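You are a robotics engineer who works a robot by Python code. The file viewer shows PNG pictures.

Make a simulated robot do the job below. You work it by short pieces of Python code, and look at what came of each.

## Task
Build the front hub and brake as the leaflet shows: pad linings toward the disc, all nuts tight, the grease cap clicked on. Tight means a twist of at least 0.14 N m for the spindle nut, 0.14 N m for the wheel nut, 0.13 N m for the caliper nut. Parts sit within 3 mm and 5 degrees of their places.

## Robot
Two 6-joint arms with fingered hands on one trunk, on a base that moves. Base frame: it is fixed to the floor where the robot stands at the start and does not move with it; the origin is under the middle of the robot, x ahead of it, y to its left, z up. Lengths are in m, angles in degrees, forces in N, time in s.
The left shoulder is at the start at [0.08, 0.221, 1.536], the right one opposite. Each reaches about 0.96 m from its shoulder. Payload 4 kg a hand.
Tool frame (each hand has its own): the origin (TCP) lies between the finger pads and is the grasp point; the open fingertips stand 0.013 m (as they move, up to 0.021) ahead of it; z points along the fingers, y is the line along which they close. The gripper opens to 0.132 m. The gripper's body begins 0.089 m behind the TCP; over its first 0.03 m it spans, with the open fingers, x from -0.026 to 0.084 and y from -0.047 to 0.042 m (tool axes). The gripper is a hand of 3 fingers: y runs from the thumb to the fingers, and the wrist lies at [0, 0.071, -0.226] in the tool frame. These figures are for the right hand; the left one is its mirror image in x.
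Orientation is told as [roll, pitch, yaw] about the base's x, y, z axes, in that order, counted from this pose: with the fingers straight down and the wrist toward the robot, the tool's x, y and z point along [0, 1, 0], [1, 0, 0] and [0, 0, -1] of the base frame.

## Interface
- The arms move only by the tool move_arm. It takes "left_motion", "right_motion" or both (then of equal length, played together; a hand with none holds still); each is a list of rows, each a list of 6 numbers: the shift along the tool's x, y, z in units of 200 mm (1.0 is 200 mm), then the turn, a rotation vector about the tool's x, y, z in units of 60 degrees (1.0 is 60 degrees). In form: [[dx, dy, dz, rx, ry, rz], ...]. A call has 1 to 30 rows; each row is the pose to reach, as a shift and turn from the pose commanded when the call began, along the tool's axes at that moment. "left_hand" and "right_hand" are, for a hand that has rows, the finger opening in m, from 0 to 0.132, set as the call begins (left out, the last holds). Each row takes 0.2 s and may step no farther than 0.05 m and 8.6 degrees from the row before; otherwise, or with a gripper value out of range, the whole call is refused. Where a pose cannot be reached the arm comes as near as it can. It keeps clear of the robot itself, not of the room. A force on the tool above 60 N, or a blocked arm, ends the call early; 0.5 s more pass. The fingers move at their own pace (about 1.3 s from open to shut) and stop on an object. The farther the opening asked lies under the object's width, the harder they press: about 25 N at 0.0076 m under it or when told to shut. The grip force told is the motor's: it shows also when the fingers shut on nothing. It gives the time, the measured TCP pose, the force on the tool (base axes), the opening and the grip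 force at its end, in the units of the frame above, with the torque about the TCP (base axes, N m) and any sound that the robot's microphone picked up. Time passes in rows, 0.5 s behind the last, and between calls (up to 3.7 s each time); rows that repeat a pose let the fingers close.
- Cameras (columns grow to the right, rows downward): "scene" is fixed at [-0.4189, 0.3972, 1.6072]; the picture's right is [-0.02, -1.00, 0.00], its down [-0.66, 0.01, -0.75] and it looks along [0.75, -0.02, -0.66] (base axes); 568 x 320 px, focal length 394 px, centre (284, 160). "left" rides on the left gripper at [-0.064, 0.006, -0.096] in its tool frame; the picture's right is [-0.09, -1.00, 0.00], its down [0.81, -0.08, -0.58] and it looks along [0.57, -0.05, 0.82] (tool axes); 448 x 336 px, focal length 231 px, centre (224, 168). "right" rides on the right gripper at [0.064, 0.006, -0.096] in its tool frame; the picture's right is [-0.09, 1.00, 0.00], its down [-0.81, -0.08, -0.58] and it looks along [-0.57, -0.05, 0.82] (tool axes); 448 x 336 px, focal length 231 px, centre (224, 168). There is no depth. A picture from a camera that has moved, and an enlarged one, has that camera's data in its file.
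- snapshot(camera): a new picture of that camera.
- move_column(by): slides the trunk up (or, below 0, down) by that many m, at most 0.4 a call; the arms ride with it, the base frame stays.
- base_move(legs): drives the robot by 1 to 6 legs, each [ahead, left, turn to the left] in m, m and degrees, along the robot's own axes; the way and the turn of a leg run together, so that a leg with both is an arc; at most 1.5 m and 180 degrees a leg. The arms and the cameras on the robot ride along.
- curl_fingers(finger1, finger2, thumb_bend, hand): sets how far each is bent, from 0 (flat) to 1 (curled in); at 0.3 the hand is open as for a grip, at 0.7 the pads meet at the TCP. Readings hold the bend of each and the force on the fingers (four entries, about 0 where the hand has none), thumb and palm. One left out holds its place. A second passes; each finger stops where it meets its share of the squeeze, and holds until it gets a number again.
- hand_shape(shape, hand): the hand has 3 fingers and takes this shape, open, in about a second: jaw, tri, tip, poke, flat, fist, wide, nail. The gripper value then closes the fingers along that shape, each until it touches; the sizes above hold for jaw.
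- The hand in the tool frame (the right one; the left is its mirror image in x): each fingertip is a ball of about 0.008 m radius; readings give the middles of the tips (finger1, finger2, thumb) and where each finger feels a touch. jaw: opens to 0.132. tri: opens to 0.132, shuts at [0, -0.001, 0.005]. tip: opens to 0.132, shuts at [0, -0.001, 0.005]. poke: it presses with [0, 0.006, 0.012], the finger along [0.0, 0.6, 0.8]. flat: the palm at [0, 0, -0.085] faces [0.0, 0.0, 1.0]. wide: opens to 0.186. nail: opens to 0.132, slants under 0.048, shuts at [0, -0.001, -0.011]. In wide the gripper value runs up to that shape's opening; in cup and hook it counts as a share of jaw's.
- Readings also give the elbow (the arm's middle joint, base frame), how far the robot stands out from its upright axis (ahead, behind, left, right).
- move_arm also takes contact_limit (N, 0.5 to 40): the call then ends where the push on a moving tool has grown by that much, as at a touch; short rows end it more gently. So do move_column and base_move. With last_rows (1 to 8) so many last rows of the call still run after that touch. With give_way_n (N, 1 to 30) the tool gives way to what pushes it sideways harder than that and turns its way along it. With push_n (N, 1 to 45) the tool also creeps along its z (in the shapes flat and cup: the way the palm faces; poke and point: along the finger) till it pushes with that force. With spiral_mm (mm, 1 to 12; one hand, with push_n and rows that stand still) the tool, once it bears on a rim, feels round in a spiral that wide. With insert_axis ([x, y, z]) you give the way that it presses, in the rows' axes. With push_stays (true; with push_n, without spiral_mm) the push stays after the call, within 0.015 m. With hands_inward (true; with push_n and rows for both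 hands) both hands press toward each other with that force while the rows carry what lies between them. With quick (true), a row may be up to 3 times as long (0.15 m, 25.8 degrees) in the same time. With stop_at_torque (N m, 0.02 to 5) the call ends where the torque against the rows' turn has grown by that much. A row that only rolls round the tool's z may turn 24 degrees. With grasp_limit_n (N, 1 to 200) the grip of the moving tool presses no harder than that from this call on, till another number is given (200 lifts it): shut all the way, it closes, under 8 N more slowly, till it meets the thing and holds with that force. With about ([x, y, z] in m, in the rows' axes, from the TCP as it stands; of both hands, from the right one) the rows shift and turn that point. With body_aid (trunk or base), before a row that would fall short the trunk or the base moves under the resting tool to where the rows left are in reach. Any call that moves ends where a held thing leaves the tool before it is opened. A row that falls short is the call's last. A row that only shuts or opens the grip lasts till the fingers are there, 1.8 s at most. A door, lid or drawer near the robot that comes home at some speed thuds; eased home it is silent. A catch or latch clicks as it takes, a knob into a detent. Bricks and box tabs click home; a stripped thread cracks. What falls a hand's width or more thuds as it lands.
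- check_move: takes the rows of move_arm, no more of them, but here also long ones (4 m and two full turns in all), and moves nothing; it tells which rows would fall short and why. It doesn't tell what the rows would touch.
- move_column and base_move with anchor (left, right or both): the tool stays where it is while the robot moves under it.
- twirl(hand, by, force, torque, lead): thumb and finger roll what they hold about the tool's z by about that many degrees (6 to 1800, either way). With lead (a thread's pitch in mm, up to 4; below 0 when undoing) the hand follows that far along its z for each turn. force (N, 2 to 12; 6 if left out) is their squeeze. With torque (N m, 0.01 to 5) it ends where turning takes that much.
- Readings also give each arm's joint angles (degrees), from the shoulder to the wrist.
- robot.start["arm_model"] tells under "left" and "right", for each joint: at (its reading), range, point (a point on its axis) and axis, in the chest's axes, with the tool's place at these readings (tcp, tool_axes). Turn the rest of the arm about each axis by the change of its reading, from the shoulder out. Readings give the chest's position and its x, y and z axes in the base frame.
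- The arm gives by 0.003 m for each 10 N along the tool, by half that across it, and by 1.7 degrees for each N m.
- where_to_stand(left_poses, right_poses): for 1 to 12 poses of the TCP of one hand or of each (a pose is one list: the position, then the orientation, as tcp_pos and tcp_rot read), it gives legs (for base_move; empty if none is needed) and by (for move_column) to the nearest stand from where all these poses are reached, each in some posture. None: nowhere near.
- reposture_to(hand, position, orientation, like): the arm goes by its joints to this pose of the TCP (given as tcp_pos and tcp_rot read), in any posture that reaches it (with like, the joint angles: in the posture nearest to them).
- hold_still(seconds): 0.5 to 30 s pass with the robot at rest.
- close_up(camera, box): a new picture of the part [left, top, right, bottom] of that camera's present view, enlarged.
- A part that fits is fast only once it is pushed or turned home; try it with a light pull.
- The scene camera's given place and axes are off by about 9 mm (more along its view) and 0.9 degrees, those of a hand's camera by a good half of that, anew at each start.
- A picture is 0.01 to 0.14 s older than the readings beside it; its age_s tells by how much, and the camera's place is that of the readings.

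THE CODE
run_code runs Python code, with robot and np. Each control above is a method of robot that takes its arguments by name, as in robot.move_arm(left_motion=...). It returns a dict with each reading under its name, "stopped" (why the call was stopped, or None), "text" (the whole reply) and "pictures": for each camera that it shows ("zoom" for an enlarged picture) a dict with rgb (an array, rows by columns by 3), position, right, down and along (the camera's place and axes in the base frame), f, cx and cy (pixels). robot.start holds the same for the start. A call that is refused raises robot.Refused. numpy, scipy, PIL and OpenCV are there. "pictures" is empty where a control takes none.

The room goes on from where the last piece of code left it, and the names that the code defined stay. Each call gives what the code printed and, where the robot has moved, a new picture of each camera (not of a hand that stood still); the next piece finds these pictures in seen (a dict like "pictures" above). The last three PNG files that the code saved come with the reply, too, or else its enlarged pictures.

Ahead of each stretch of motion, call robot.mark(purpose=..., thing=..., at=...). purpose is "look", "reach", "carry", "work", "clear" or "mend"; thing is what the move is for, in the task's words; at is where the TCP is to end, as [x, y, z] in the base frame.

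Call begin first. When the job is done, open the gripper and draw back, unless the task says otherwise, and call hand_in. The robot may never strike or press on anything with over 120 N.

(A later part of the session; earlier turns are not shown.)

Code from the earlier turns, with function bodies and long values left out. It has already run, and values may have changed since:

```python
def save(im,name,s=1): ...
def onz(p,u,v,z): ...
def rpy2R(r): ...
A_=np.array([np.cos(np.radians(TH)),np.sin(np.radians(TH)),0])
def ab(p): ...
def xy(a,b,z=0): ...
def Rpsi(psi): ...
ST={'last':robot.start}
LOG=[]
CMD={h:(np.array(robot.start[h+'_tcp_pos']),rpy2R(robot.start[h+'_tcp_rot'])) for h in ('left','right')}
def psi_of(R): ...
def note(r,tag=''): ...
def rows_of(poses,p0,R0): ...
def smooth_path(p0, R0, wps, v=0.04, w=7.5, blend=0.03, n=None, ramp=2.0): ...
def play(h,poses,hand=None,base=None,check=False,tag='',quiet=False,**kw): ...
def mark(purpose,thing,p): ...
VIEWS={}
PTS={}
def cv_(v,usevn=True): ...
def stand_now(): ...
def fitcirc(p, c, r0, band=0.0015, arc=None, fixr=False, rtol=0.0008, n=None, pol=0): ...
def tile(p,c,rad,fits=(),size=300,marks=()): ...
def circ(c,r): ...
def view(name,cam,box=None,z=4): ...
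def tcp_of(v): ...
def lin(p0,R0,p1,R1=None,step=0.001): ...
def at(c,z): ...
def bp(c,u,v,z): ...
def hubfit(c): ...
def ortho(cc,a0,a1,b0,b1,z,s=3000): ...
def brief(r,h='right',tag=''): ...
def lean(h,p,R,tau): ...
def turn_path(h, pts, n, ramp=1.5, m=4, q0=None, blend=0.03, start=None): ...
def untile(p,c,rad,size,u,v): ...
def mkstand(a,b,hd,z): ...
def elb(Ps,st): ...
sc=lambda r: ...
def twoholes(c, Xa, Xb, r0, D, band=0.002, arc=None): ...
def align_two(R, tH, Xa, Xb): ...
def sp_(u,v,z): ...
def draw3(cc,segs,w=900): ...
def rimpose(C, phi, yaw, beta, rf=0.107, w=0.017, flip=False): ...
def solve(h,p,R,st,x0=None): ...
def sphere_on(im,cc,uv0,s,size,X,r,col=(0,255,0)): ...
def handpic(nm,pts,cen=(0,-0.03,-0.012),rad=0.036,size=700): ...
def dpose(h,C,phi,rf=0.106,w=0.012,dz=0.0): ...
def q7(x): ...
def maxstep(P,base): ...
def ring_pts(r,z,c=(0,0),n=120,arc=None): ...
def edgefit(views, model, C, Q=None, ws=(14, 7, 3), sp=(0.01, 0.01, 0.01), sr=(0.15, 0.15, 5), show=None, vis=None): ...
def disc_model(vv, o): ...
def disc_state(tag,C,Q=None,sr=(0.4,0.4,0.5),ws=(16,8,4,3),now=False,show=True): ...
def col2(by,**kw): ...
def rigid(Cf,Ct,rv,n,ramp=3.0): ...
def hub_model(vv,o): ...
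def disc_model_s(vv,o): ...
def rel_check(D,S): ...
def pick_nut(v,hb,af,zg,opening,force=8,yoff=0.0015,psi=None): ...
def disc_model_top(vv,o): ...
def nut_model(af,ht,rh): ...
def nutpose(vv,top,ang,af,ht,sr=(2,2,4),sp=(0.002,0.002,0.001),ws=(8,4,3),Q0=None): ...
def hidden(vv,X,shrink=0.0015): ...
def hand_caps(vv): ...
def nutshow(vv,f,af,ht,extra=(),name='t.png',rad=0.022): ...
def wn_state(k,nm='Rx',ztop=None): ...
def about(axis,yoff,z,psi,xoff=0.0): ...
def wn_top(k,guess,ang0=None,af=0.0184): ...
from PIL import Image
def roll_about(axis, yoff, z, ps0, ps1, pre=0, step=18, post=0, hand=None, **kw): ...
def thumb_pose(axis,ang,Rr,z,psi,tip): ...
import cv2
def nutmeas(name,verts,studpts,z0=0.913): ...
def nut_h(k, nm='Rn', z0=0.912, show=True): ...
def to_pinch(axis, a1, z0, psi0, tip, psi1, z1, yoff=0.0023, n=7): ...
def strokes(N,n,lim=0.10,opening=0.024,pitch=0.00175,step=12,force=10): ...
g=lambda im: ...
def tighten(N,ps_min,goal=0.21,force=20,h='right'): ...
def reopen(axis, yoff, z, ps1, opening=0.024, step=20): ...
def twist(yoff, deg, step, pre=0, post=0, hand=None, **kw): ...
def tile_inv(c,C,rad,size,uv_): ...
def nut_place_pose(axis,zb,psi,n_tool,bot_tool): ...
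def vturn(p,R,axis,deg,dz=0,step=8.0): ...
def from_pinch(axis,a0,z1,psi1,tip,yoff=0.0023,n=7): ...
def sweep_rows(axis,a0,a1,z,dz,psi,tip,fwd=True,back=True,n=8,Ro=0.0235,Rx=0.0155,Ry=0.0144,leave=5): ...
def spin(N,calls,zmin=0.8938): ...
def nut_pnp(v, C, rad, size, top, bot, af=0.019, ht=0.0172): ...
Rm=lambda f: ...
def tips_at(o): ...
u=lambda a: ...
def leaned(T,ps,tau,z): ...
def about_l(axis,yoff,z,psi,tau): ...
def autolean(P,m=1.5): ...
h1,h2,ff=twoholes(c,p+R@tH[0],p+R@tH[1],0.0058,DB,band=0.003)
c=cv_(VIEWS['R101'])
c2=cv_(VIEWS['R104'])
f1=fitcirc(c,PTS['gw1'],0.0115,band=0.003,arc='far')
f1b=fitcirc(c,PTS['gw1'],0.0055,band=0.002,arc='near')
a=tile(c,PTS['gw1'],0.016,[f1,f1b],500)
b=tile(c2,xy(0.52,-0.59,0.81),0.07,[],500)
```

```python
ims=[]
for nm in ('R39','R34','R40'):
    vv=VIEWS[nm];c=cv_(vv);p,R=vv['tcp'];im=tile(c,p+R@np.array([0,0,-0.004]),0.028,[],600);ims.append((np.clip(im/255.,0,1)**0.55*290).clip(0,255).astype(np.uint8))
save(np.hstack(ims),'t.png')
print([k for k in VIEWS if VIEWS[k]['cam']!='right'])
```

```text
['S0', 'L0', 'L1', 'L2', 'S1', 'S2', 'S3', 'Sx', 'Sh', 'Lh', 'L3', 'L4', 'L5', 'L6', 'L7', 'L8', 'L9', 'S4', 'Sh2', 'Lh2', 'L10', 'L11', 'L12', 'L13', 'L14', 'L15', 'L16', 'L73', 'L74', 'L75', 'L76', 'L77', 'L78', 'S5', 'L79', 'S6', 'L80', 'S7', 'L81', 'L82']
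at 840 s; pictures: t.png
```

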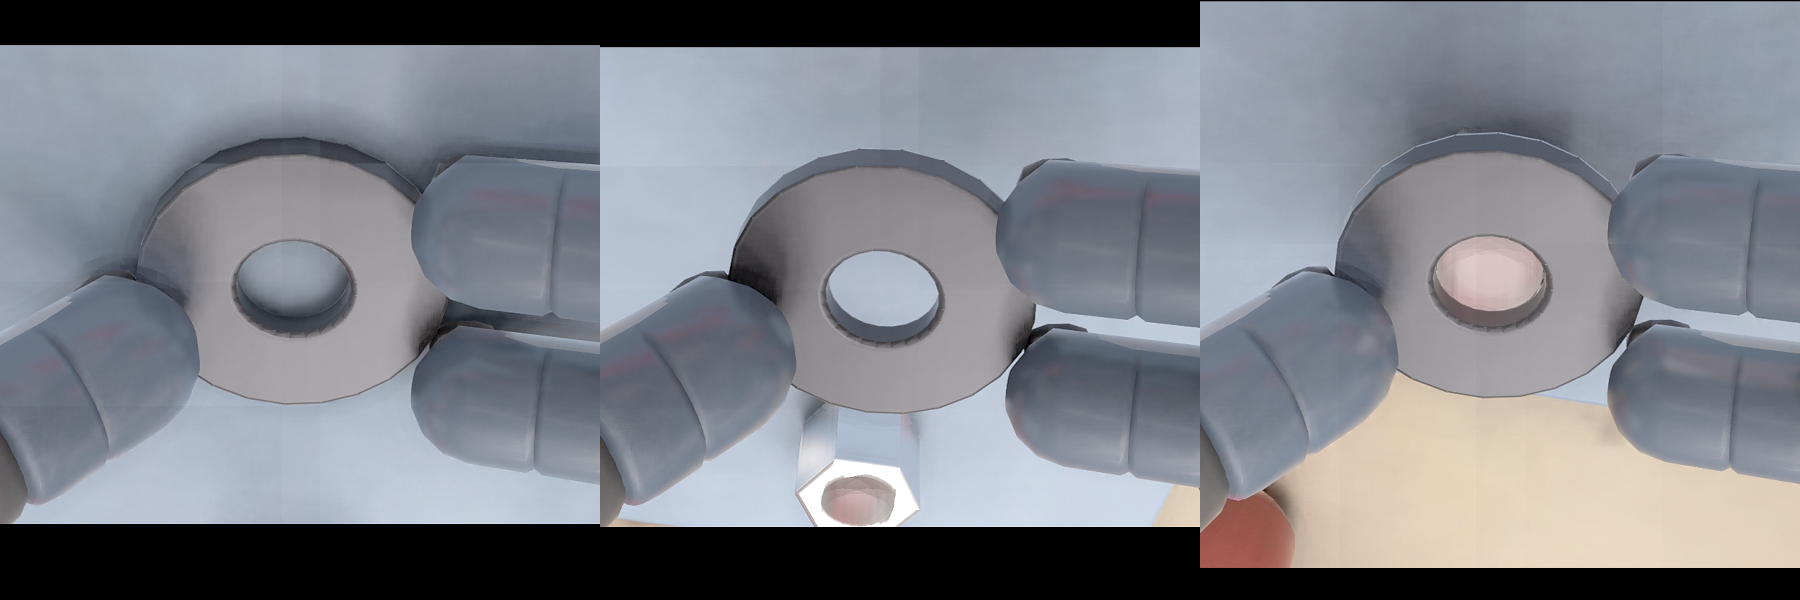

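```python
def on_x(nm,u_,w,x):
    vv=VIEWS[nm];c=cv_(vv);p,R=tcp_of(vv);o=np.array(c['position']);X=bp(c,u_,w,o[2]-0.1);o=R.T@(o-p);d=R.T@(X-p)-o;return ((o+d*(x-o[0])/d[0])*1000).round(1)
def crop(nm,box,s=3):
    c=cv_(VIEWS[nm]);k=c['f']/231;x0,y0=[int(round((b-m)*k+cc)) for b,m,cc in ((box[0],224,c['cx']),(box[1],168,c['cy']))]
    im=c['rgb'][max(y0,0):y0+int((box[3]-box[1])*k),max(x0,0):x0+int((box[2]-box[0])*k)];im=cv2.resize(im,((box[2]-box[0])*s,(box[3]-box[1])*s));return (np.clip(im/255.,0,1)**0.6*290).clip(0,255).astype(np.uint8)
save(np.hstack([crop('R90',(0,140,150,300),4),crop('R104',(0,140,150,300),4)]),'t.png')
print('nail 0.012 finger knuckles',on_x('R88',302,152,0.0215),on_x('R88',388,190,0.0215),'thumb',on_x('R88',57,237,0.0095))
st=stand_now()
for nm,P_,z in (('gw1',PTS['gw1'],0.807),('gw2',PTS['gw2'],0.807),('gn2',PTS['gn2'],0.8095),('gn1',PTS['gn1'],0.8095),('stud1',PTS['stud1'],0.912),('stud2',PTS['stud2'],0.912)):
    out=[]
    for ps in (30,45,60,90,120,150,180,195,210):
        q,m,pts=solve('right',at(P_,z),Rpsi(ps),st);out.append((ps,int(m),int(q[5]),round(float(elb(pts,st)),2) if pts is not None else None))
    print(nm,out)
```

```text
nail 0.012 finger knuckles [ 21.5  35.2 -18.8] [ 21.5  54.1 -44.1] thumb [  9.5 -57.9 -43.2]
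gw1 [(30, -999, 0, None), (45, -999, 0, None), (60, -999, 0, None), (90, 38, -78, 0.24), (120, 48, -108, 0.2), (150, 8, -163, 0.19), (180, 44, 127, 0.2), (195, 48, 106, 0.22), (210, 43, 90, 0.23)]
gw2 [(30, 31, -59, 0.14), (45, 39, -69, 0.13), (60, 49, -80, 0.11), (90, 53, -107, 0.09), (120, 12, -159, 0.08), (150, 44, 127, 0.08), (180, 42, 92, 0.1), (195, 40, 80, 0.11), (210, 39, 69, 0.13)]
gn2 [(30, 12, -19, 0.14), (45, 15, -30, 0.13), (60, 19, -40, 0.13), (90, 32, -61, 0.12), (120, 50, -82, 0.13), (150, 51, -110, 0.13), (180, 4, -167, 0.13), (195, 20, 151, 0.12), (210, 49, 122, 0.12)]
gn1 [(30, 17, -17, 0.2), (45, 19, -28, 0.19), (60, 23, -39, 0.17), (90, 34, -60, 0.14), (120, 51, -83, 0.13), (150, 60, -111, 0.12), (180, 7, -164, 0.12), (195, 14, 157, 0.12), (210, 44, 127, 0.12)]
stud1 [(30, -4, -12, 0.17), (45, -2, -26, 0.16), (60, 1, -39, 0.15), (90, 14, -64, 0.13), (120, 31, -88, 0.12), (150, 50, -114, 0.12), (180, 20, -151, 0.12), (195, -4, -176, 0.12), (210, 13, 158, 0.12)]
stud2 [(30, -9, -5, 0.12), (45, -7, -19, 0.12), (60, -4, -33, 0.12), (90, 7, -57, 0.13), (120, 24, -79, 0.15), (150, 44, -102, 0.17), (180, 35, -136, 0.18), (195, 10, -161, 0.18), (210, 2, 169, 0.17)]
at 840 s; pictures: t.png
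```

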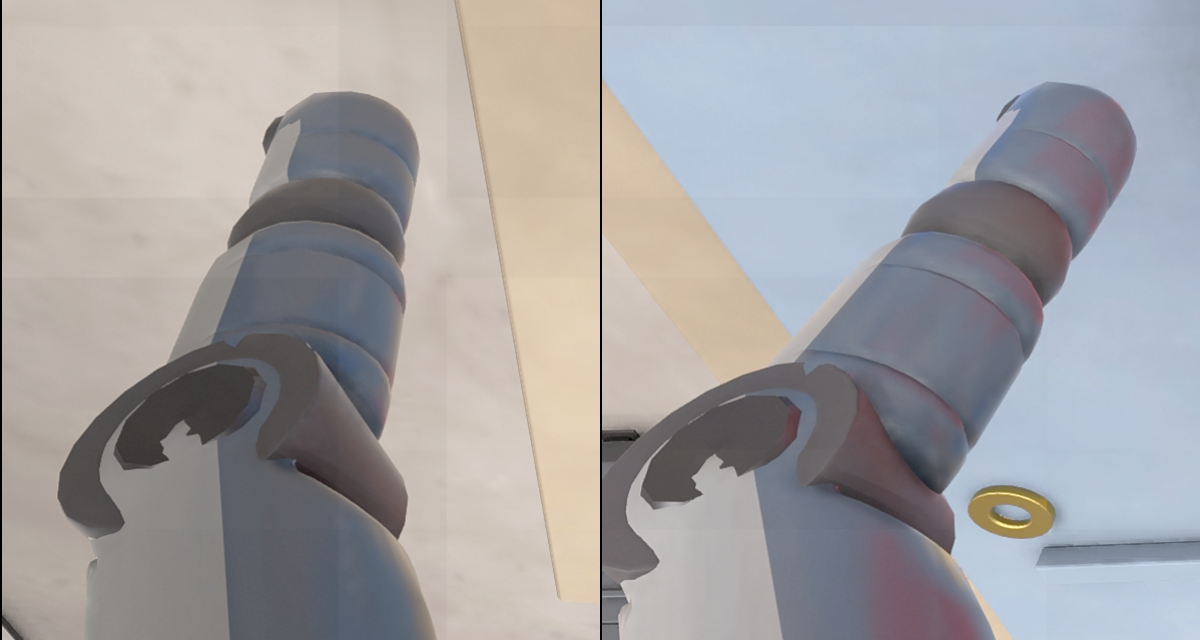

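```python
p0,R0=CMD['right'];G1=xy(0.6913,-0.5002,0.8101);Rw=Rpsi(125)
hv=(at(G1+Rw[:,1]*0.001,0.868),Rw)
P=[(p0,R0)]+smooth_path(p0,R0,[(at(p0,0.95),Rpsi(91)),(xy(0.62,-0.27,0.952),Rpsi(102)),hv],v=0.038,w=7,blend=0.016,ramp=2.5)
t=robot.check_move(right_motion=rows_of(P,*CMD['right']))['text'];print(len(P),maxstep(P,CMD['right']),t[:60]);assert 'every row' in t
print([ab(q[0]).round(3).tolist() for q in P[:8]])
mark('reach','first gold washer',at(G1,0.807))
r=play('right',P,hand=0.090,quiet=True);brief(r)
r=note(robot.hand_shape(shape='nail',hand='right'))
r=play('right',smooth_path(*CMD['right'],[(at(hv[0],0.828),Rw)],n=6,ramp=2),hand=0.026)
v=view('R109','right',[140,100,320,260],6);c=cv_(v);p,R=tcp_of(v)
fw=fitcirc(c,G1,0.0114,band=0.004,arc='far');fh=fitcirc(c,fw['c'],0.0057,band=0.001,arc='near');print(ab(fw['c']),fw['r'],ab(fh['c']),fh['r'],(R.T@(fw['c']-p)*1000).round(1))
save(tile(c,fw['c'],0.025,[fw,fh],700),'t.png')
```

```text
14 [0.0371 4.399 ] every row is in reach
right fingertips at the last pose, as 
[[0.596, -0.18, 0.907], [0.596, -0.18, 0.915], [0.596, -0.181, 0.937], [0.602, -0.202, 0.95], [0.611, -0.238, 0.951], [0.621, -0.273, 0.95], [0.631, -0.307, 0.939], [0.642, -0.34, 0.926]]
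 t=844.6 [ 0.6898 -0.498   0.867 ] psi 125 F [-0.4  0.1  0. ] Tz 0.00 open 0.0892 grip 0.0 [0.1, 0.0, 0.0]  []
t=847.2 right ab [ 0.6914 -0.5     0.828 ] psi 124.9 tilt [-0.28  0.05] F [ 1.   0.7 -0.1] T [-0.007  0.007 -0.01 ] open 0.0289 grip 4.8
   tips [[0.0122, 0.0225, -0.0113], [-0.0118, 0.0224, -0.0104], [-0.0006, -0.0242, -0.0114]] ff [0.0, 0.0, 0.1, 0.1, 0.1, 0.0] q [18.2, 7.5, 0.0, 60.5, -36.5, -40.3, -120.7]
[ 0.6932 -0.4999  0.8101] 0.011352913343727847 [ 0.6931 -0.4999  0.8101] 0.005923102981935779 [-0.8 -1.  18.3]
at 847 s; pictures: scene, right, t.png
```

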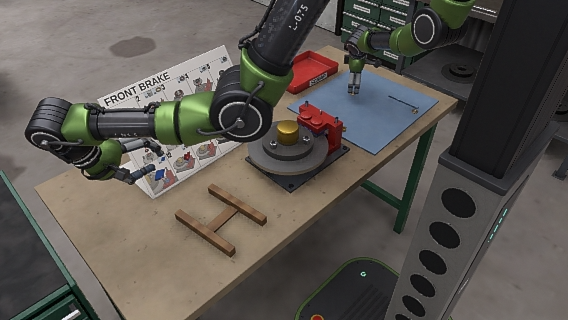

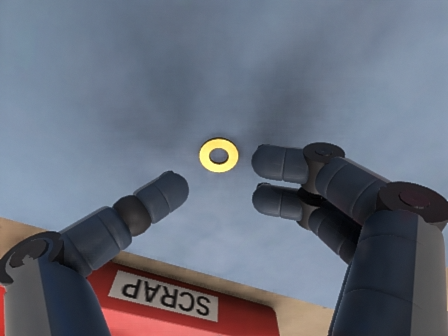

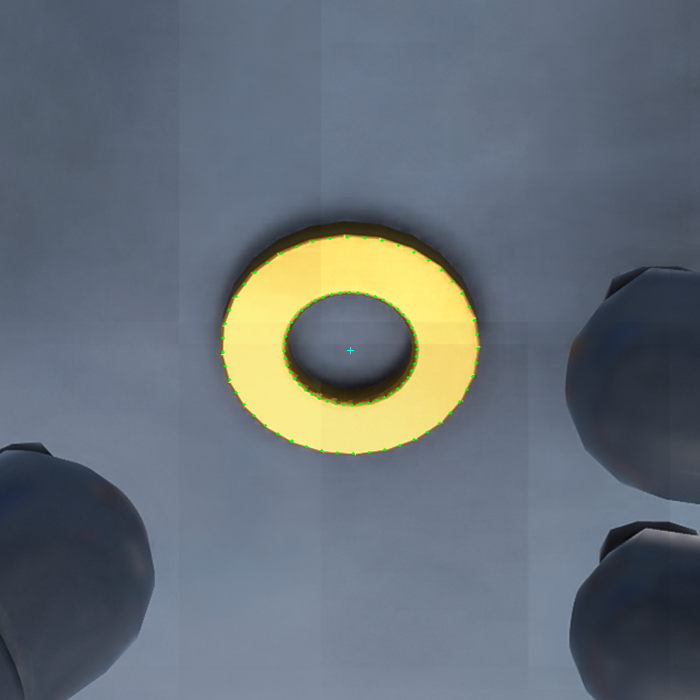

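```python
def washer_hop(v,Wc,ps1,tgt,zend=0.8235):
    CMD['right']=tcp_of(v);p0,R0=CMD['right'];Rg=Rpsi(psi_of(R0));pg=at(Wc+Rg[:,1]*0.001,0.8085)
    r=play('right',smooth_path(p0,R0,[(pg,Rg)],n=4,ramp=1.5),quiet=True);brief(r)
    r=play('right',[(pg,Rg)]*3,push_n=3.5,quiet=True);brief(r)
    r=play('right',[CMD['right']]*3,hand=0.0,grasp_limit_n=5,push_n=3)
    if r['right_opening']<0.003 or r.get('right_touch') is None or any(t_ is None for t_ in r['right_touch']): return r,False
    p0,R0=CMD['right'];R1=Rpsi(ps1);p1=at(tgt+R1[:,1]*0.0014,zend);d=at(p1-p0,0);d/=np.linalg.norm(d)
    mark('carry','gold washer: onto a nut for a firm grip',p1)
    a=p0+[0,0,0.008]
    P=[(a,R0)]+smooth_path(a,R0,[(at(p0+d*0.04,0.828),Rpsi(psi_of(R0)+0.15*((ps1-psi_of(R0)+180)%360-180))),(at(p1-d*0.015,0.828),R1),(p1,R1)],v=0.047,w=8.3,blend=0.008,ramp=1.3)
    assert maxstep(P,CMD['right'])[0]<0.05
    r=play('right',P);return r,True
mark('reach','first gold washer',at(fw['c'],0.807))
r,ok=washer_hop(v,fw['c'],147,PTS['gn2'])
v=view('R110','right',[150,130,300,250],6);c=cv_(v);p,R=tcp_of(v)
save((np.clip(tile(c,p+R@np.array([0,0,-0.002]),0.02,[],800)/255.,0,1)**0.7*270).clip(0,255).astype(np.uint8),'t.png')
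```

```text
t=848.5 [ 0.6914 -0.4998  0.8066] psi 125 F [-0.   0.3  1.1] Tz -0.01 open 0.0252 grip 0.0 [0.0, 0.1, 0.8]  []
 t=849.4 [ 0.6919 -0.499   0.8066] psi 125 F [-0.7 -0.7  3.9] Tz -0.02 open 0.0263 grip 0.1 [0.1, 0.0, 3.7]  []
t=850.8 right ab [ 0.6922 -0.5     0.8056] psi 124.9 tilt [ 0.34 -0.13] F [-1.3 -0.1  3.1] T [-0.021 -0.008 -0.01 ] open 0.0099 grip 4.8
   tips [[0.0128, 0.0139, -0.0093], [-0.0121, 0.0133, -0.0102], [0.0009, -0.0142, -0.0125]] ff [3.4, 3.5, 0.0, 0.1, 7.2, 0.0] q [18.2, 9.4, 0.0, 53.9, -40.7, -36.0, -115.3]
   >> right_touch: [[0.0075, 0.0091, -0.0032], [-0.0069, 0.0083, -0.0033], [0.0014, -0.0124, -0.0032]]
t=853.0 right ab [ 0.569  -0.2957  0.8237] psi 147.1 tilt [-0.17  0.11] F [ 1.2  0.4 -0.1] T [ 0.001 -0.028  0.01 ] open 0.0098 grip 4.6
   tips [[0.0121, 0.0129, -0.0115], [-0.0121, 0.0133, -0.0102], [0.0009, -0.0142, -0.0125]] ff [3.0, 3.1, 0.0, 0.0, 5.1, 0.0] q [-15.1, -15.9, 0.0, 84.1, -40.6, -46.8, -109.0]
   >> right_touch: [[0.007, 0.0085, -0.0025], [-0.0071, 0.0079, -0.0026], [0.0011, -0.0128, -0.0025]]
at 853 s; pictures: scene, right, t.png
```

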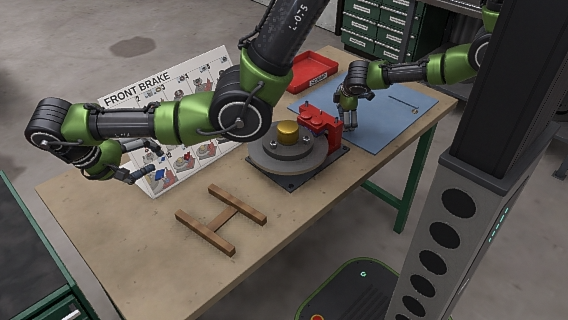

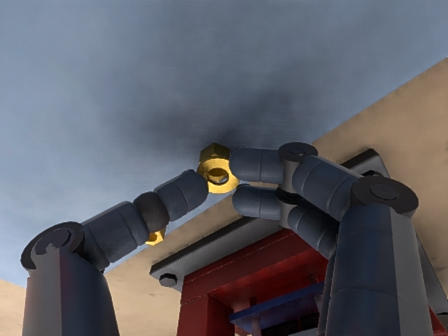

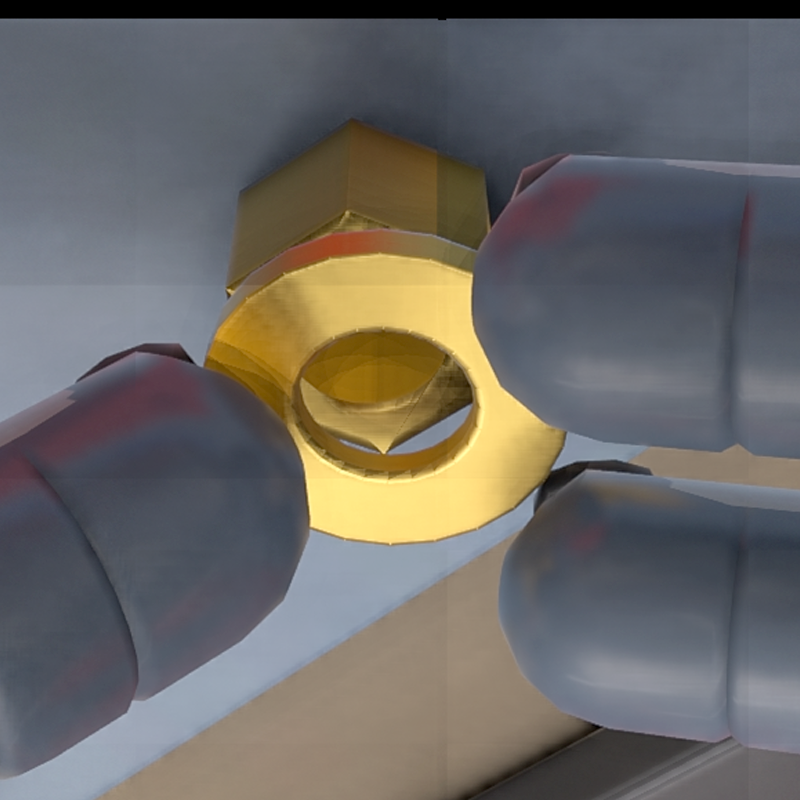

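```python
C0=p+R@np.array([0,0,-0.002]);B_=lambda uv,z:onz(c,*tile_inv(c,C0,0.02,800,uv),z)
del B_
B_=xy(0,1.0)
bz=lambda uv,z:onz(c,*tile_inv(c,C0,0.02,800,uv),z)
N2=(bz((347,210),0.8194)+bz((385,453),0.8194))/2;print('nut',ab(N2),np.linalg.norm(bz((347,210),0.8194)-bz((385,453),0.8194)))
def washer_in(v,t0,band=0.002):
    c=cv_(v);p,R=tcp_of(v);f=fitcirc(c,p+R@np.array(t0),0.0059,band=band,arc='near',rtol=0.0005);g=fitcirc(c,f['c'],0.01135,band=0.0015,arc=[(psi_of(R)-90,45),(psi_of(R)+90,25)],rtol=0.001)
    o=np.array(c['position']);X=o+(g['c']-o)*0.01135/g['r'];print('washer in tool',(R.T@(X-p)*1000).round(2),'r',round(g['r']*1000,2),round(f['r']*1000,2),round(g['frac'],2));return X,[f,g]
Wc,ff=washer_in(v,(0,-0.001,-0.004));print(ab(Wc),ab(p))
save(tile(c,C0,0.02,ff,700,[N2]),'t.png')
```

```text
Traceback (most recent call last):
  File "code290", line 3, in <module>
    B_=xy(0,1.0)
  File "code7", line 35, in xy
    def xy(a,b,z=0): return a*A_+b*B_+np.array([0,0,z])
                                   ^^
NameError: name 'B_' is not defined
at 853 s; pictures: none, as the robot has not moved
```

```python
B_=np.cross([0,0,1.],A_);print(A_,B_,ab(PTS['gn2']),ab(xy(0.1,0.2,0.3)))
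bz=lambda uv,z:onz(c,*tile_inv(c,C0,0.02,800,uv),z)
N2=(bz((347,210),0.8194)+bz((385,453),0.8194))/2;print('nut',ab(N2),np.linalg.norm(bz((347,210),0.8194)-bz((385,453),0.8194)))
def washer_in(v,t0,band=0.002):
    c=cv_(v);p,R=tcp_of(v);f=fitcirc(c,p+R@np.array(t0),0.0059,band=band,arc='near',rtol=0.0005);g=fitcirc(c,f['c'],0.01135,band=0.0015,arc=[(psi_of(R)-90,45),(psi_of(R)+90,25)],rtol=0.001)
    o=np.array(c['position']);X=o+(g['c']-o)*0.01135/g['r'];print('washer in tool',(R.T@(X-p)*1000).round(2),'r',round(g['r']*1000,2),round(f['r']*1000,2),round(g['frac'],2));return X,[f,g]
Wc,ff=washer_in(v,(0,-0.001,-0.004));print(ab(Wc),ab(p))
save(tile(c,C0,0.02,ff,700,[N2]),'t.png')
```

```text
[0.7254 0.6884 0.    ] [-0.6884  0.7254  0.    ] [ 0.5712 -0.2965  0.8195] [0.1 0.2 0.3]
nut [ 0.5704 -0.2964  0.8194] 0.019550017053354175
washer in tool [-0.04 -0.99 -2.53] r 11.17 5.98 0.81
[ 0.5696 -0.2955  0.8267] [ 0.5688 -0.295   0.8241]
at 853 s; pictures: t.png
```

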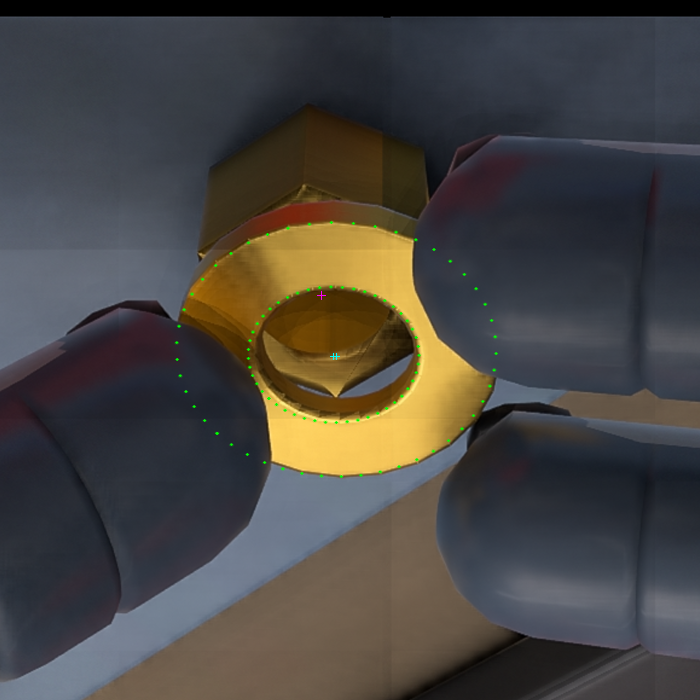

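```python
def washer_regrip(v,Wc,N2):
    CMD['right']=tcp_of(v);p0,R0=CMD['right'];Rg=Rpsi(psi_of(R0));p1=at(p0+(N2-Wc),0.8192)
    r=play('right',smooth_path(p0,R0,[(p1,Rg)],n=2,ramp=0.8),quiet=True);brief(r);print(r.get('right_touch'))
    pg=at(N2-Rg[:,1]*0.002,0.8089);mark('reach','gold washer: take its rim with the pads',pg)
    r=play('right',[(p1,Rg)]+smooth_path(p1,Rg,[(pg,Rg)],n=3,ramp=1),hand=0.028,quiet=True);brief(r)
    return pg,Rg
pg,Rg=washer_regrip(v,Wc,N2)
v=view('R111','right',[150,130,300,250],6);c=cv_(v);p,R=tcp_of(v)
Wc,ff=washer_in(v,R.T@(at(N2,0.8222)-p),band=0.003);print(ab(Wc),ab(p),ST['last']['right_fingertips'])
save(tile(c,Wc,0.025,ff,700),'t.png')
```

```text
t=853.8 [ 0.5705 -0.2959  0.8185] psi 147 F [-0.6 -0.3  0.7] Tz 0.00 open 0.0098 grip 5.0 [3.0, 3.1, 4.9]  []
[[0.0071, 0.0087, -0.0029], [-0.007, 0.0079, -0.0032], [0.0011, -0.0119, -0.002]]
 t=855.9 [ 0.572  -0.297   0.8093] psi 147 F [-0.7 -1.1  0.6] Tz 0.05 open 0.0278 grip 0.1 [0.0, 0.0, 0.0]  []
washer in tool [ -0.34   1.84 -12.13] r 11.27 5.8 0.99
[ 0.5707 -0.2958  0.8216] [ 0.5721 -0.2971  0.8094] [[0.0115, 0.0217, -0.0099], [-0.0116, 0.0223, -0.0108], [-0.0007, -0.0229, -0.0117]]
at 856 s; pictures: scene, right, t.png
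```

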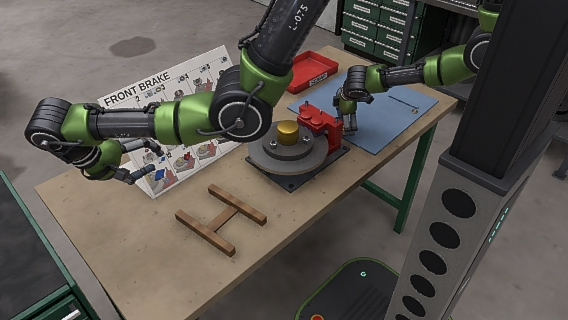

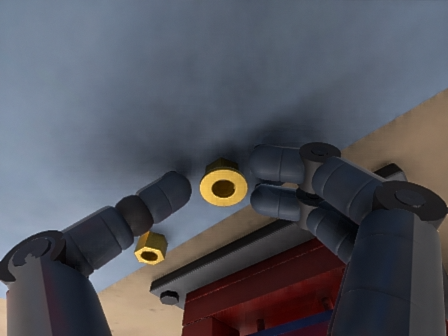

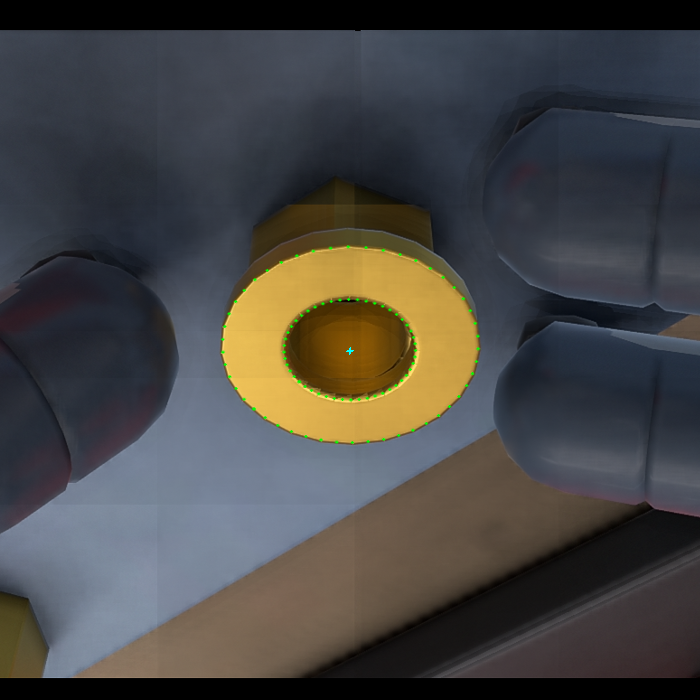

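```python
def washer_carry(k,ps):
    r=play('right',[CMD['right']]*2,hand=0.0,grasp_limit_n=4)
    if r.get('right_touch') is None or any(t_ is None for t_ in r['right_touch']) or r['right_opening']<0.008: return None
    v=view('Rx','right',[150,130,300,250],6);p,R=tcp_of(v);W_,ff=washer_in(v,(0,0.002,-0.0123));tw=R.T@(W_-p)
    p0,R0=CMD['right'];R1=Rpsi(ps);p1=at(PTS[k]-R1@np.array([tw[0],tw[1],0]),0.9245)
    P=smooth_path(p0,R0,[(at(p0,0.90),R0),(at(p0*0.6+p1*0.4,0.937),R1),(at(p1,0.939),R1),(p1,R1)],v=0.028,w=7,blend=0.014,ramp=2.5)
    t=robot.check_move(right_motion=rows_of(P,*CMD['right']))['text'];assert 'every row' in t,t
    print([ab(q[0]).round(3).tolist() for q in P])
    mark('carry','gold washer',at(p1,0.913))
    r=play('right',P);return tw
tw=washer_carry('stud1',147)
v=view('R112','right');c=cv_(v);p,R=tcp_of(v);Wc,ff=washer_in(v,tw)
save((np.clip(tile(c,at(PTS['stud1'],0.925),0.025,ff+[circ(at(PTS['stud1'],0.9275),0.004),circ(at(PTS['stud1'],0.909),0.005)],900)/255.,0,1)**0.65*280).clip(0,255).astype(np.uint8),'t.png')
```

```text
t=857.4 right ab [ 0.5718 -0.297   0.8091] psi 147.2 tilt [ 0.17 -0.11] F [-0.4  0.9  0.1] T [-0.028 -0.015 -0.01 ] open 0.0132 grip 4.2
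   tips [[0.012, 0.0129, -0.0117], [-0.012, 0.0137, -0.0104], [0.0002, -0.0136, -0.0129]] ff [0.4, 0.4, 0.0, 0.0, 0.7, 0.1] q [-14.7, -14.5, 0.0, 80.0, -42.8, -44.4, -106.6]
   >> right_touch: [[0.0051, 0.0098, -0.0122], [-0.0053, 0.0108, -0.011], [0.0004, -0.0058, -0.0105]]
washer in tool [-7.34 -0.08 -5.46] r 10.51 6.45 0.45
[[0.572, -0.297, 0.814], [0.572, -0.297, 0.829], [0.572, -0.297, 0.853], [0.572, -0.297, 0.878], [0.575, -0.294, 0.901], [0.587, -0.281, 0.917], [0.601, -0.266, 0.932], [0.617, -0.249, 0.937], [0.633, -0.23, 0.938], [0.648, -0.214, 0.937], [0.653, -0.209, 0.93], [0.653, -0.209, 0.924]]
t=860.2 right ab [ 0.6527 -0.2078  0.9259] psi 147.2 tilt [ 0.17 -0.11] F [-0.3  0.4  2.8] T [0.007 0.021 0.01 ] open 0.0109 grip 4.0
   tips [[0.0115, 0.0129, -0.0114], [-0.012, 0.0137, -0.0104], [0.0004, -0.0127, -0.0125]] ff [3.3, 2.9, 0.0, 0.0, 2.7, 0.1] q [-25.7, -5.0, 0.0, 92.1, -36.4, -68.0, -113.1]
   >> right_touch: [[0.0065, 0.0095, -0.0112], [-0.0074, 0.0086, -0.0064], [-0.0004, -0.0067, -0.0117]]
washer in tool [ -0.83   2.54 -12.89] r 12.35 5.81 0.52
at 860 s; pictures: scene, right, t.png
```

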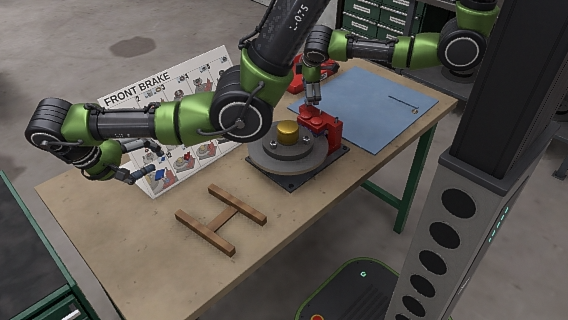

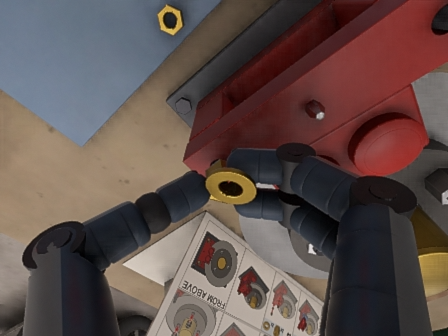

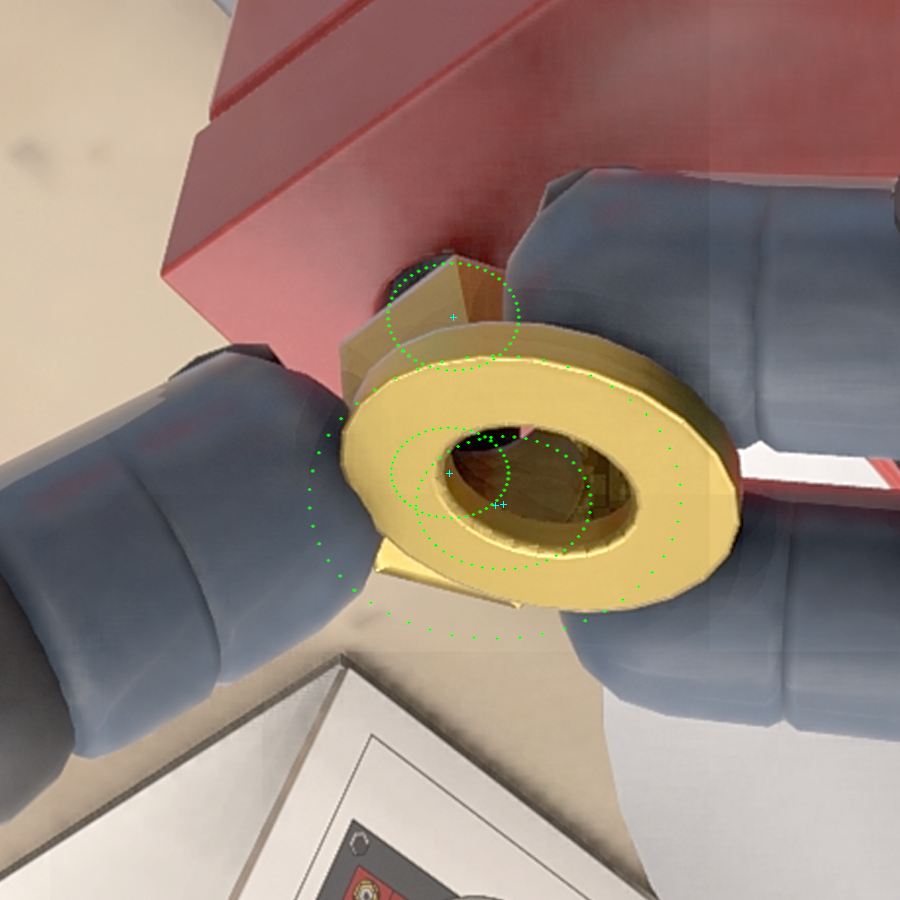

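```python
vx=VIEWS['Rx'];cx=cv_(vx);px,Rx_=tcp_of(vx)
a=tile(cx,px+Rx_@np.array([0,0.002,-0.012]),0.02,[],700)
v2=view('Rz','right',[190,145,270,225],6);c2=cv_(v2);b=tile(c2,p+R@np.array([0,0.002,-0.012]),0.02,[],700)
save((np.clip(np.hstack([a,b])/255.,0,1)**0.65*280).clip(0,255).astype(np.uint8),'t.png')
r2=robot.close_up(camera='scene',box=[296,88,336,118]);Image.fromarray(r2['pictures']['zoom']['rgb']).resize((1136,640),Image.LANCZOS).save('s.png')
r3=robot.snapshot(camera='left');Image.fromarray(r3['pictures']['left']['rgb']).resize((896,672),Image.LANCZOS).save('l.png')
```

```text
at 860 s; pictures: t.png, s.png, l.png
```

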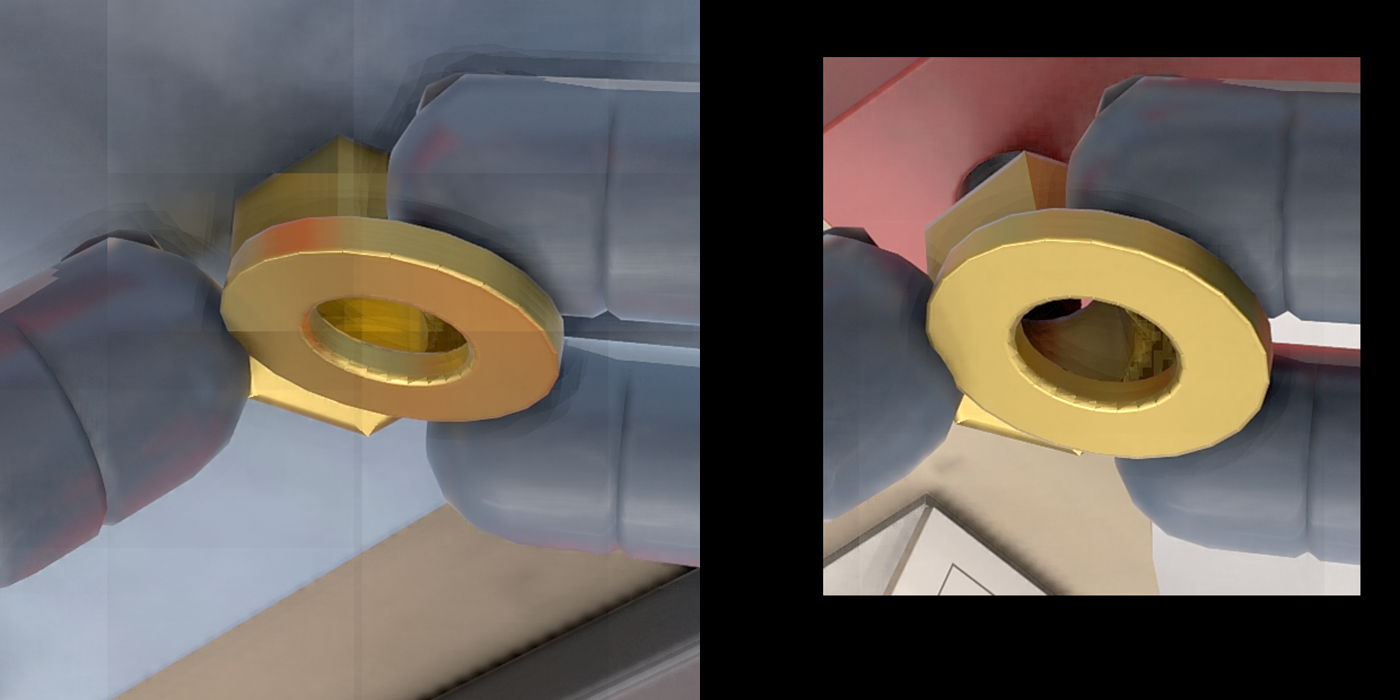

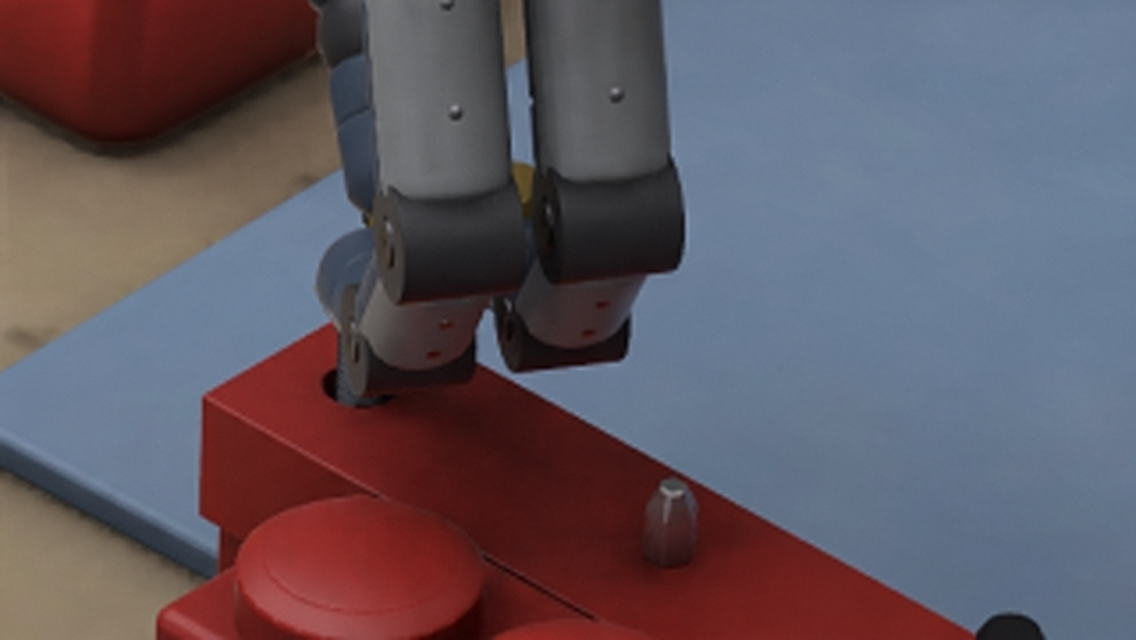

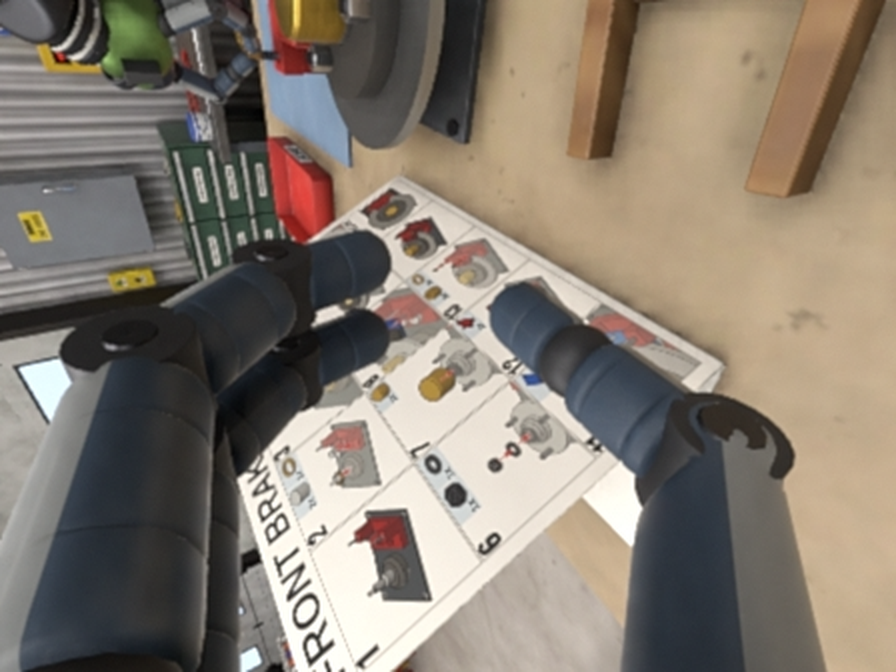

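```python
vl=view('Lz','left',[100,2,150,52],6);cl=cv_(vl)
im=cv2.resize(cl['rgb'],(900,900),interpolation=cv2.INTER_CUBIC);im=np.rot90(im,-1)
save((np.clip(im/255.,0,1)**0.65*280).clip(0,255).astype(np.uint8),'l.png')
print(ab(cl['position']))
```

```text
[0.586  0.4029 1.0714]
at 860 s; pictures: l.png
```

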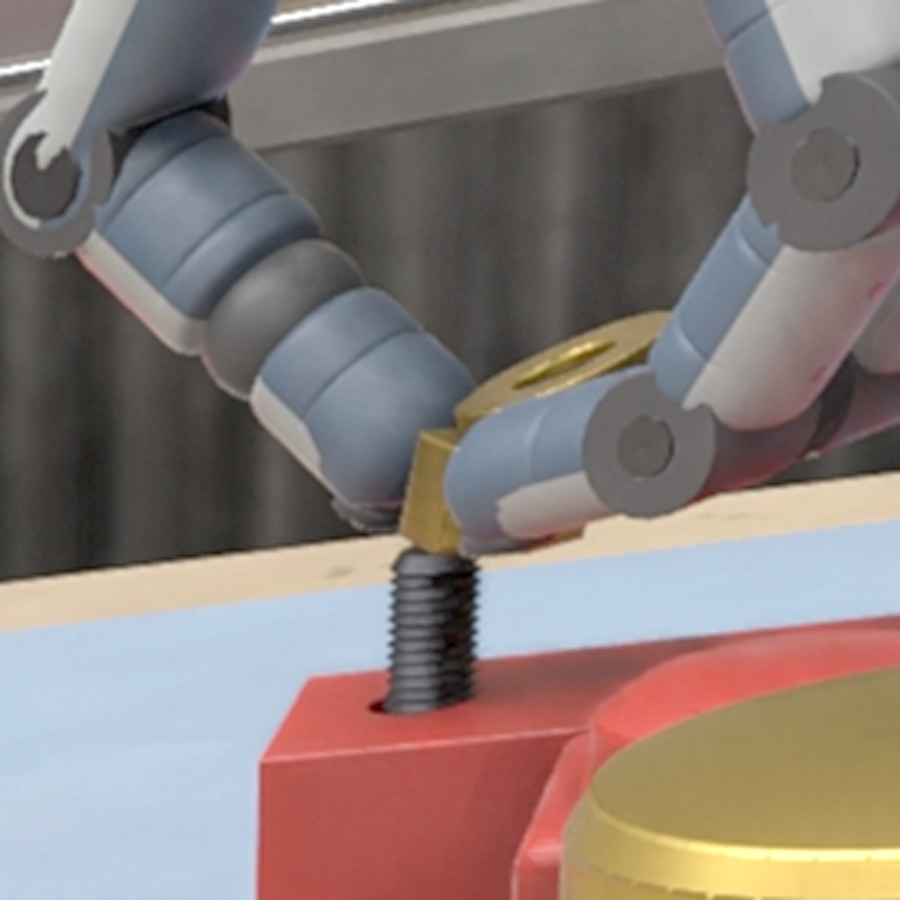

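```python
p0,R0=CMD['right'];pn=at(xy(0.571,-0.300)-R0[:,1]*0.003,0.8085)
P=smooth_path(p0,R0,[(at(p0,0.941),R0),(at(p0*0.35+pn*0.65,0.941),R0),(at(pn,0.905),R0),(at(pn,0.83),R0),(pn,R0)],v=0.017,w=7,blend=0.012,ramp=3.5)
print(len(P),[ab(q[0]).round(3).tolist() for q in P])
t=robot.check_move(right_motion=rows_of(P,*CMD['right']))['text'];assert 'every row' in t,t
mark('mend','gold nut picked up with the washer: back to the mat',pn)
r=play('right',P)
v=view('R113','right',[170,130,290,240],6);c=cv_(v);p,R=tcp_of(v)
save((np.clip(tile(c,p+R@np.array([0,0.002,-0.012]),0.02,[],800)/255.,0,1)**0.7*270).clip(0,255).astype(np.uint8),'t.png')
```

```text
19 [[0.653, -0.209, 0.927], [0.653, -0.209, 0.933], [0.65, -0.213, 0.939], [0.641, -0.223, 0.941], [0.63, -0.236, 0.941], [0.62, -0.248, 0.941], [0.609, -0.26, 0.941], [0.6, -0.271, 0.937], [0.591, -0.281, 0.928], [0.583, -0.29, 0.918], [0.576, -0.298, 0.907], [0.574, -0.302, 0.893], [0.574, -0.302, 0.877], [0.574, -0.302, 0.861], [0.574, -0.302, 0.845], [0.574, -0.302, 0.829], [0.574, -0.302, 0.818], [0.574, -0.302, 0.811], [0.574, -0.302, 0.808]]
t=864.5 right ab [ 0.5731 -0.3008  0.8097] psi 147.2 tilt [ 0.17 -0.11] F [-0.3  0.3 -0.6] T [ 0.015 -0.014 -0.01 ] open 0.0105 grip 4.0
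   tips [[0.0118, 0.0116, -0.0107], [-0.012, 0.0137, -0.0104], [0.0004, -0.0127, -0.0125]] ff [1.8, 1.5, 0.0, 0.0, 1.9, 0.0] q [-13.9, -14.4, 0.0, 80.0, -42.5, -44.0, -107.5]
   >> right_touch: [[0.0061, 0.0093, -0.0113], [-0.0067, 0.0101, -0.0086], [-0.0005, -0.0062, -0.0119]]
at 865 s; pictures: scene, right, t.png
```

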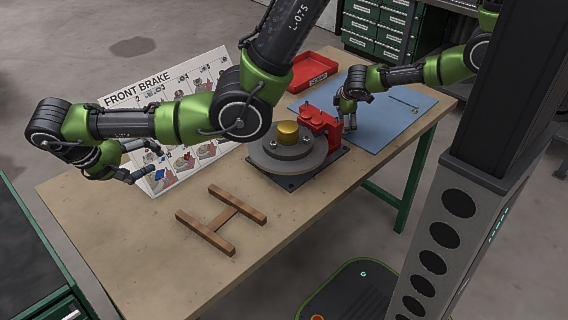

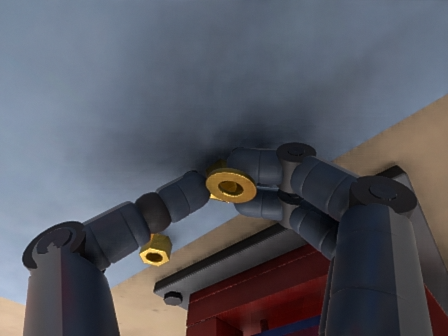

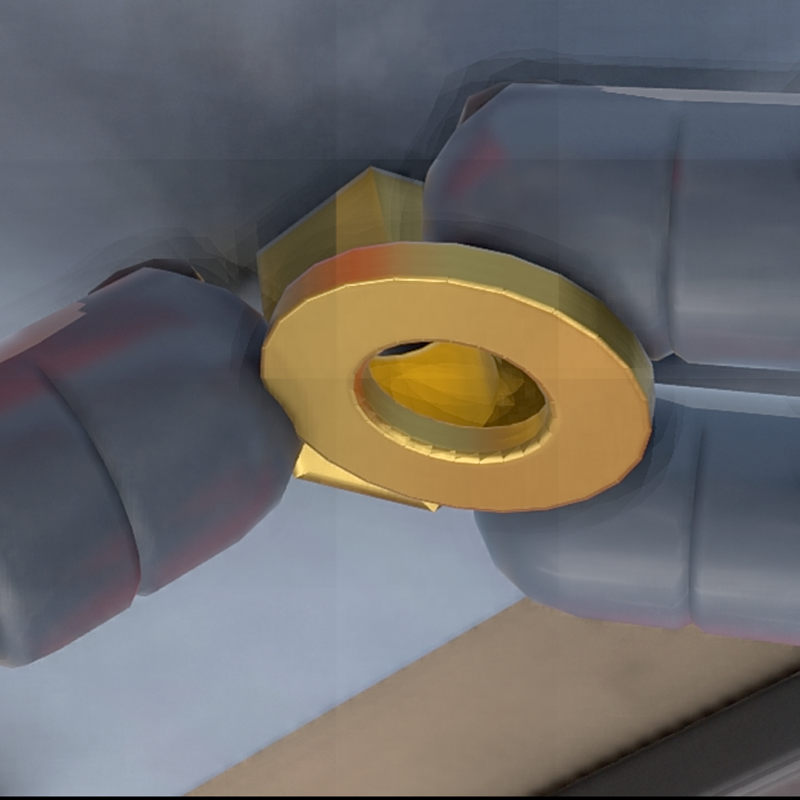

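```python
p0,R0=CMD['right']
r=play('right',lin(p0,R0,p0-[0,0,0.003],step=0.001),contact_limit=1.5,quiet=True);brief(r);print(r.get('right_touch'))
r=play('right',[CMD['right']]*2,hand=0.0142)
v=view('R114','right',[170,130,290,240],6);c=cv_(v);p,R=tcp_of(v)
save((np.clip(tile(c,p+R@np.array([0,0.002,-0.012]),0.02,[],800)/255.,0,1)**0.7*270).clip(0,255).astype(np.uint8),'t.png')
```

```text
t=865.6 [ 0.573  -0.3014  0.8097] psi 147 F [-1.1 -0.6 -0.5] Tz 0.00 open 0.0104 grip 3.6 [1.9, 1.7, 1.9] stopped in row 3 (right hand): the force on the tool changed by as much as was asked; the commanded pose now lies on the row's line, as far along as the tool got []
[[0.0067, 0.0086, -0.0119], [-0.0062, 0.0092, -0.0106], [0.0, -0.0055, -0.0117]]
t=866.4 right ab [ 0.5731 -0.3013  0.8098] psi 147.2 tilt [ 0.17 -0.11] F [-0.2 -1.5 -0.3] T [-0.042 -0.029 -0.01 ] open 0.0137 grip 0.0
   tips [[0.012, 0.0144, -0.011], [-0.0123, 0.0149, -0.0109], [0.0001, -0.0152, -0.0129]] ff [0.2, 0.0, 0.0, 0.0, 0.1, 0.1] q [-13.8, -14.5, 0.0, 80.0, -42.5, -44.0, -107.6]
at 867 s; pictures: scene, right, t.png
```

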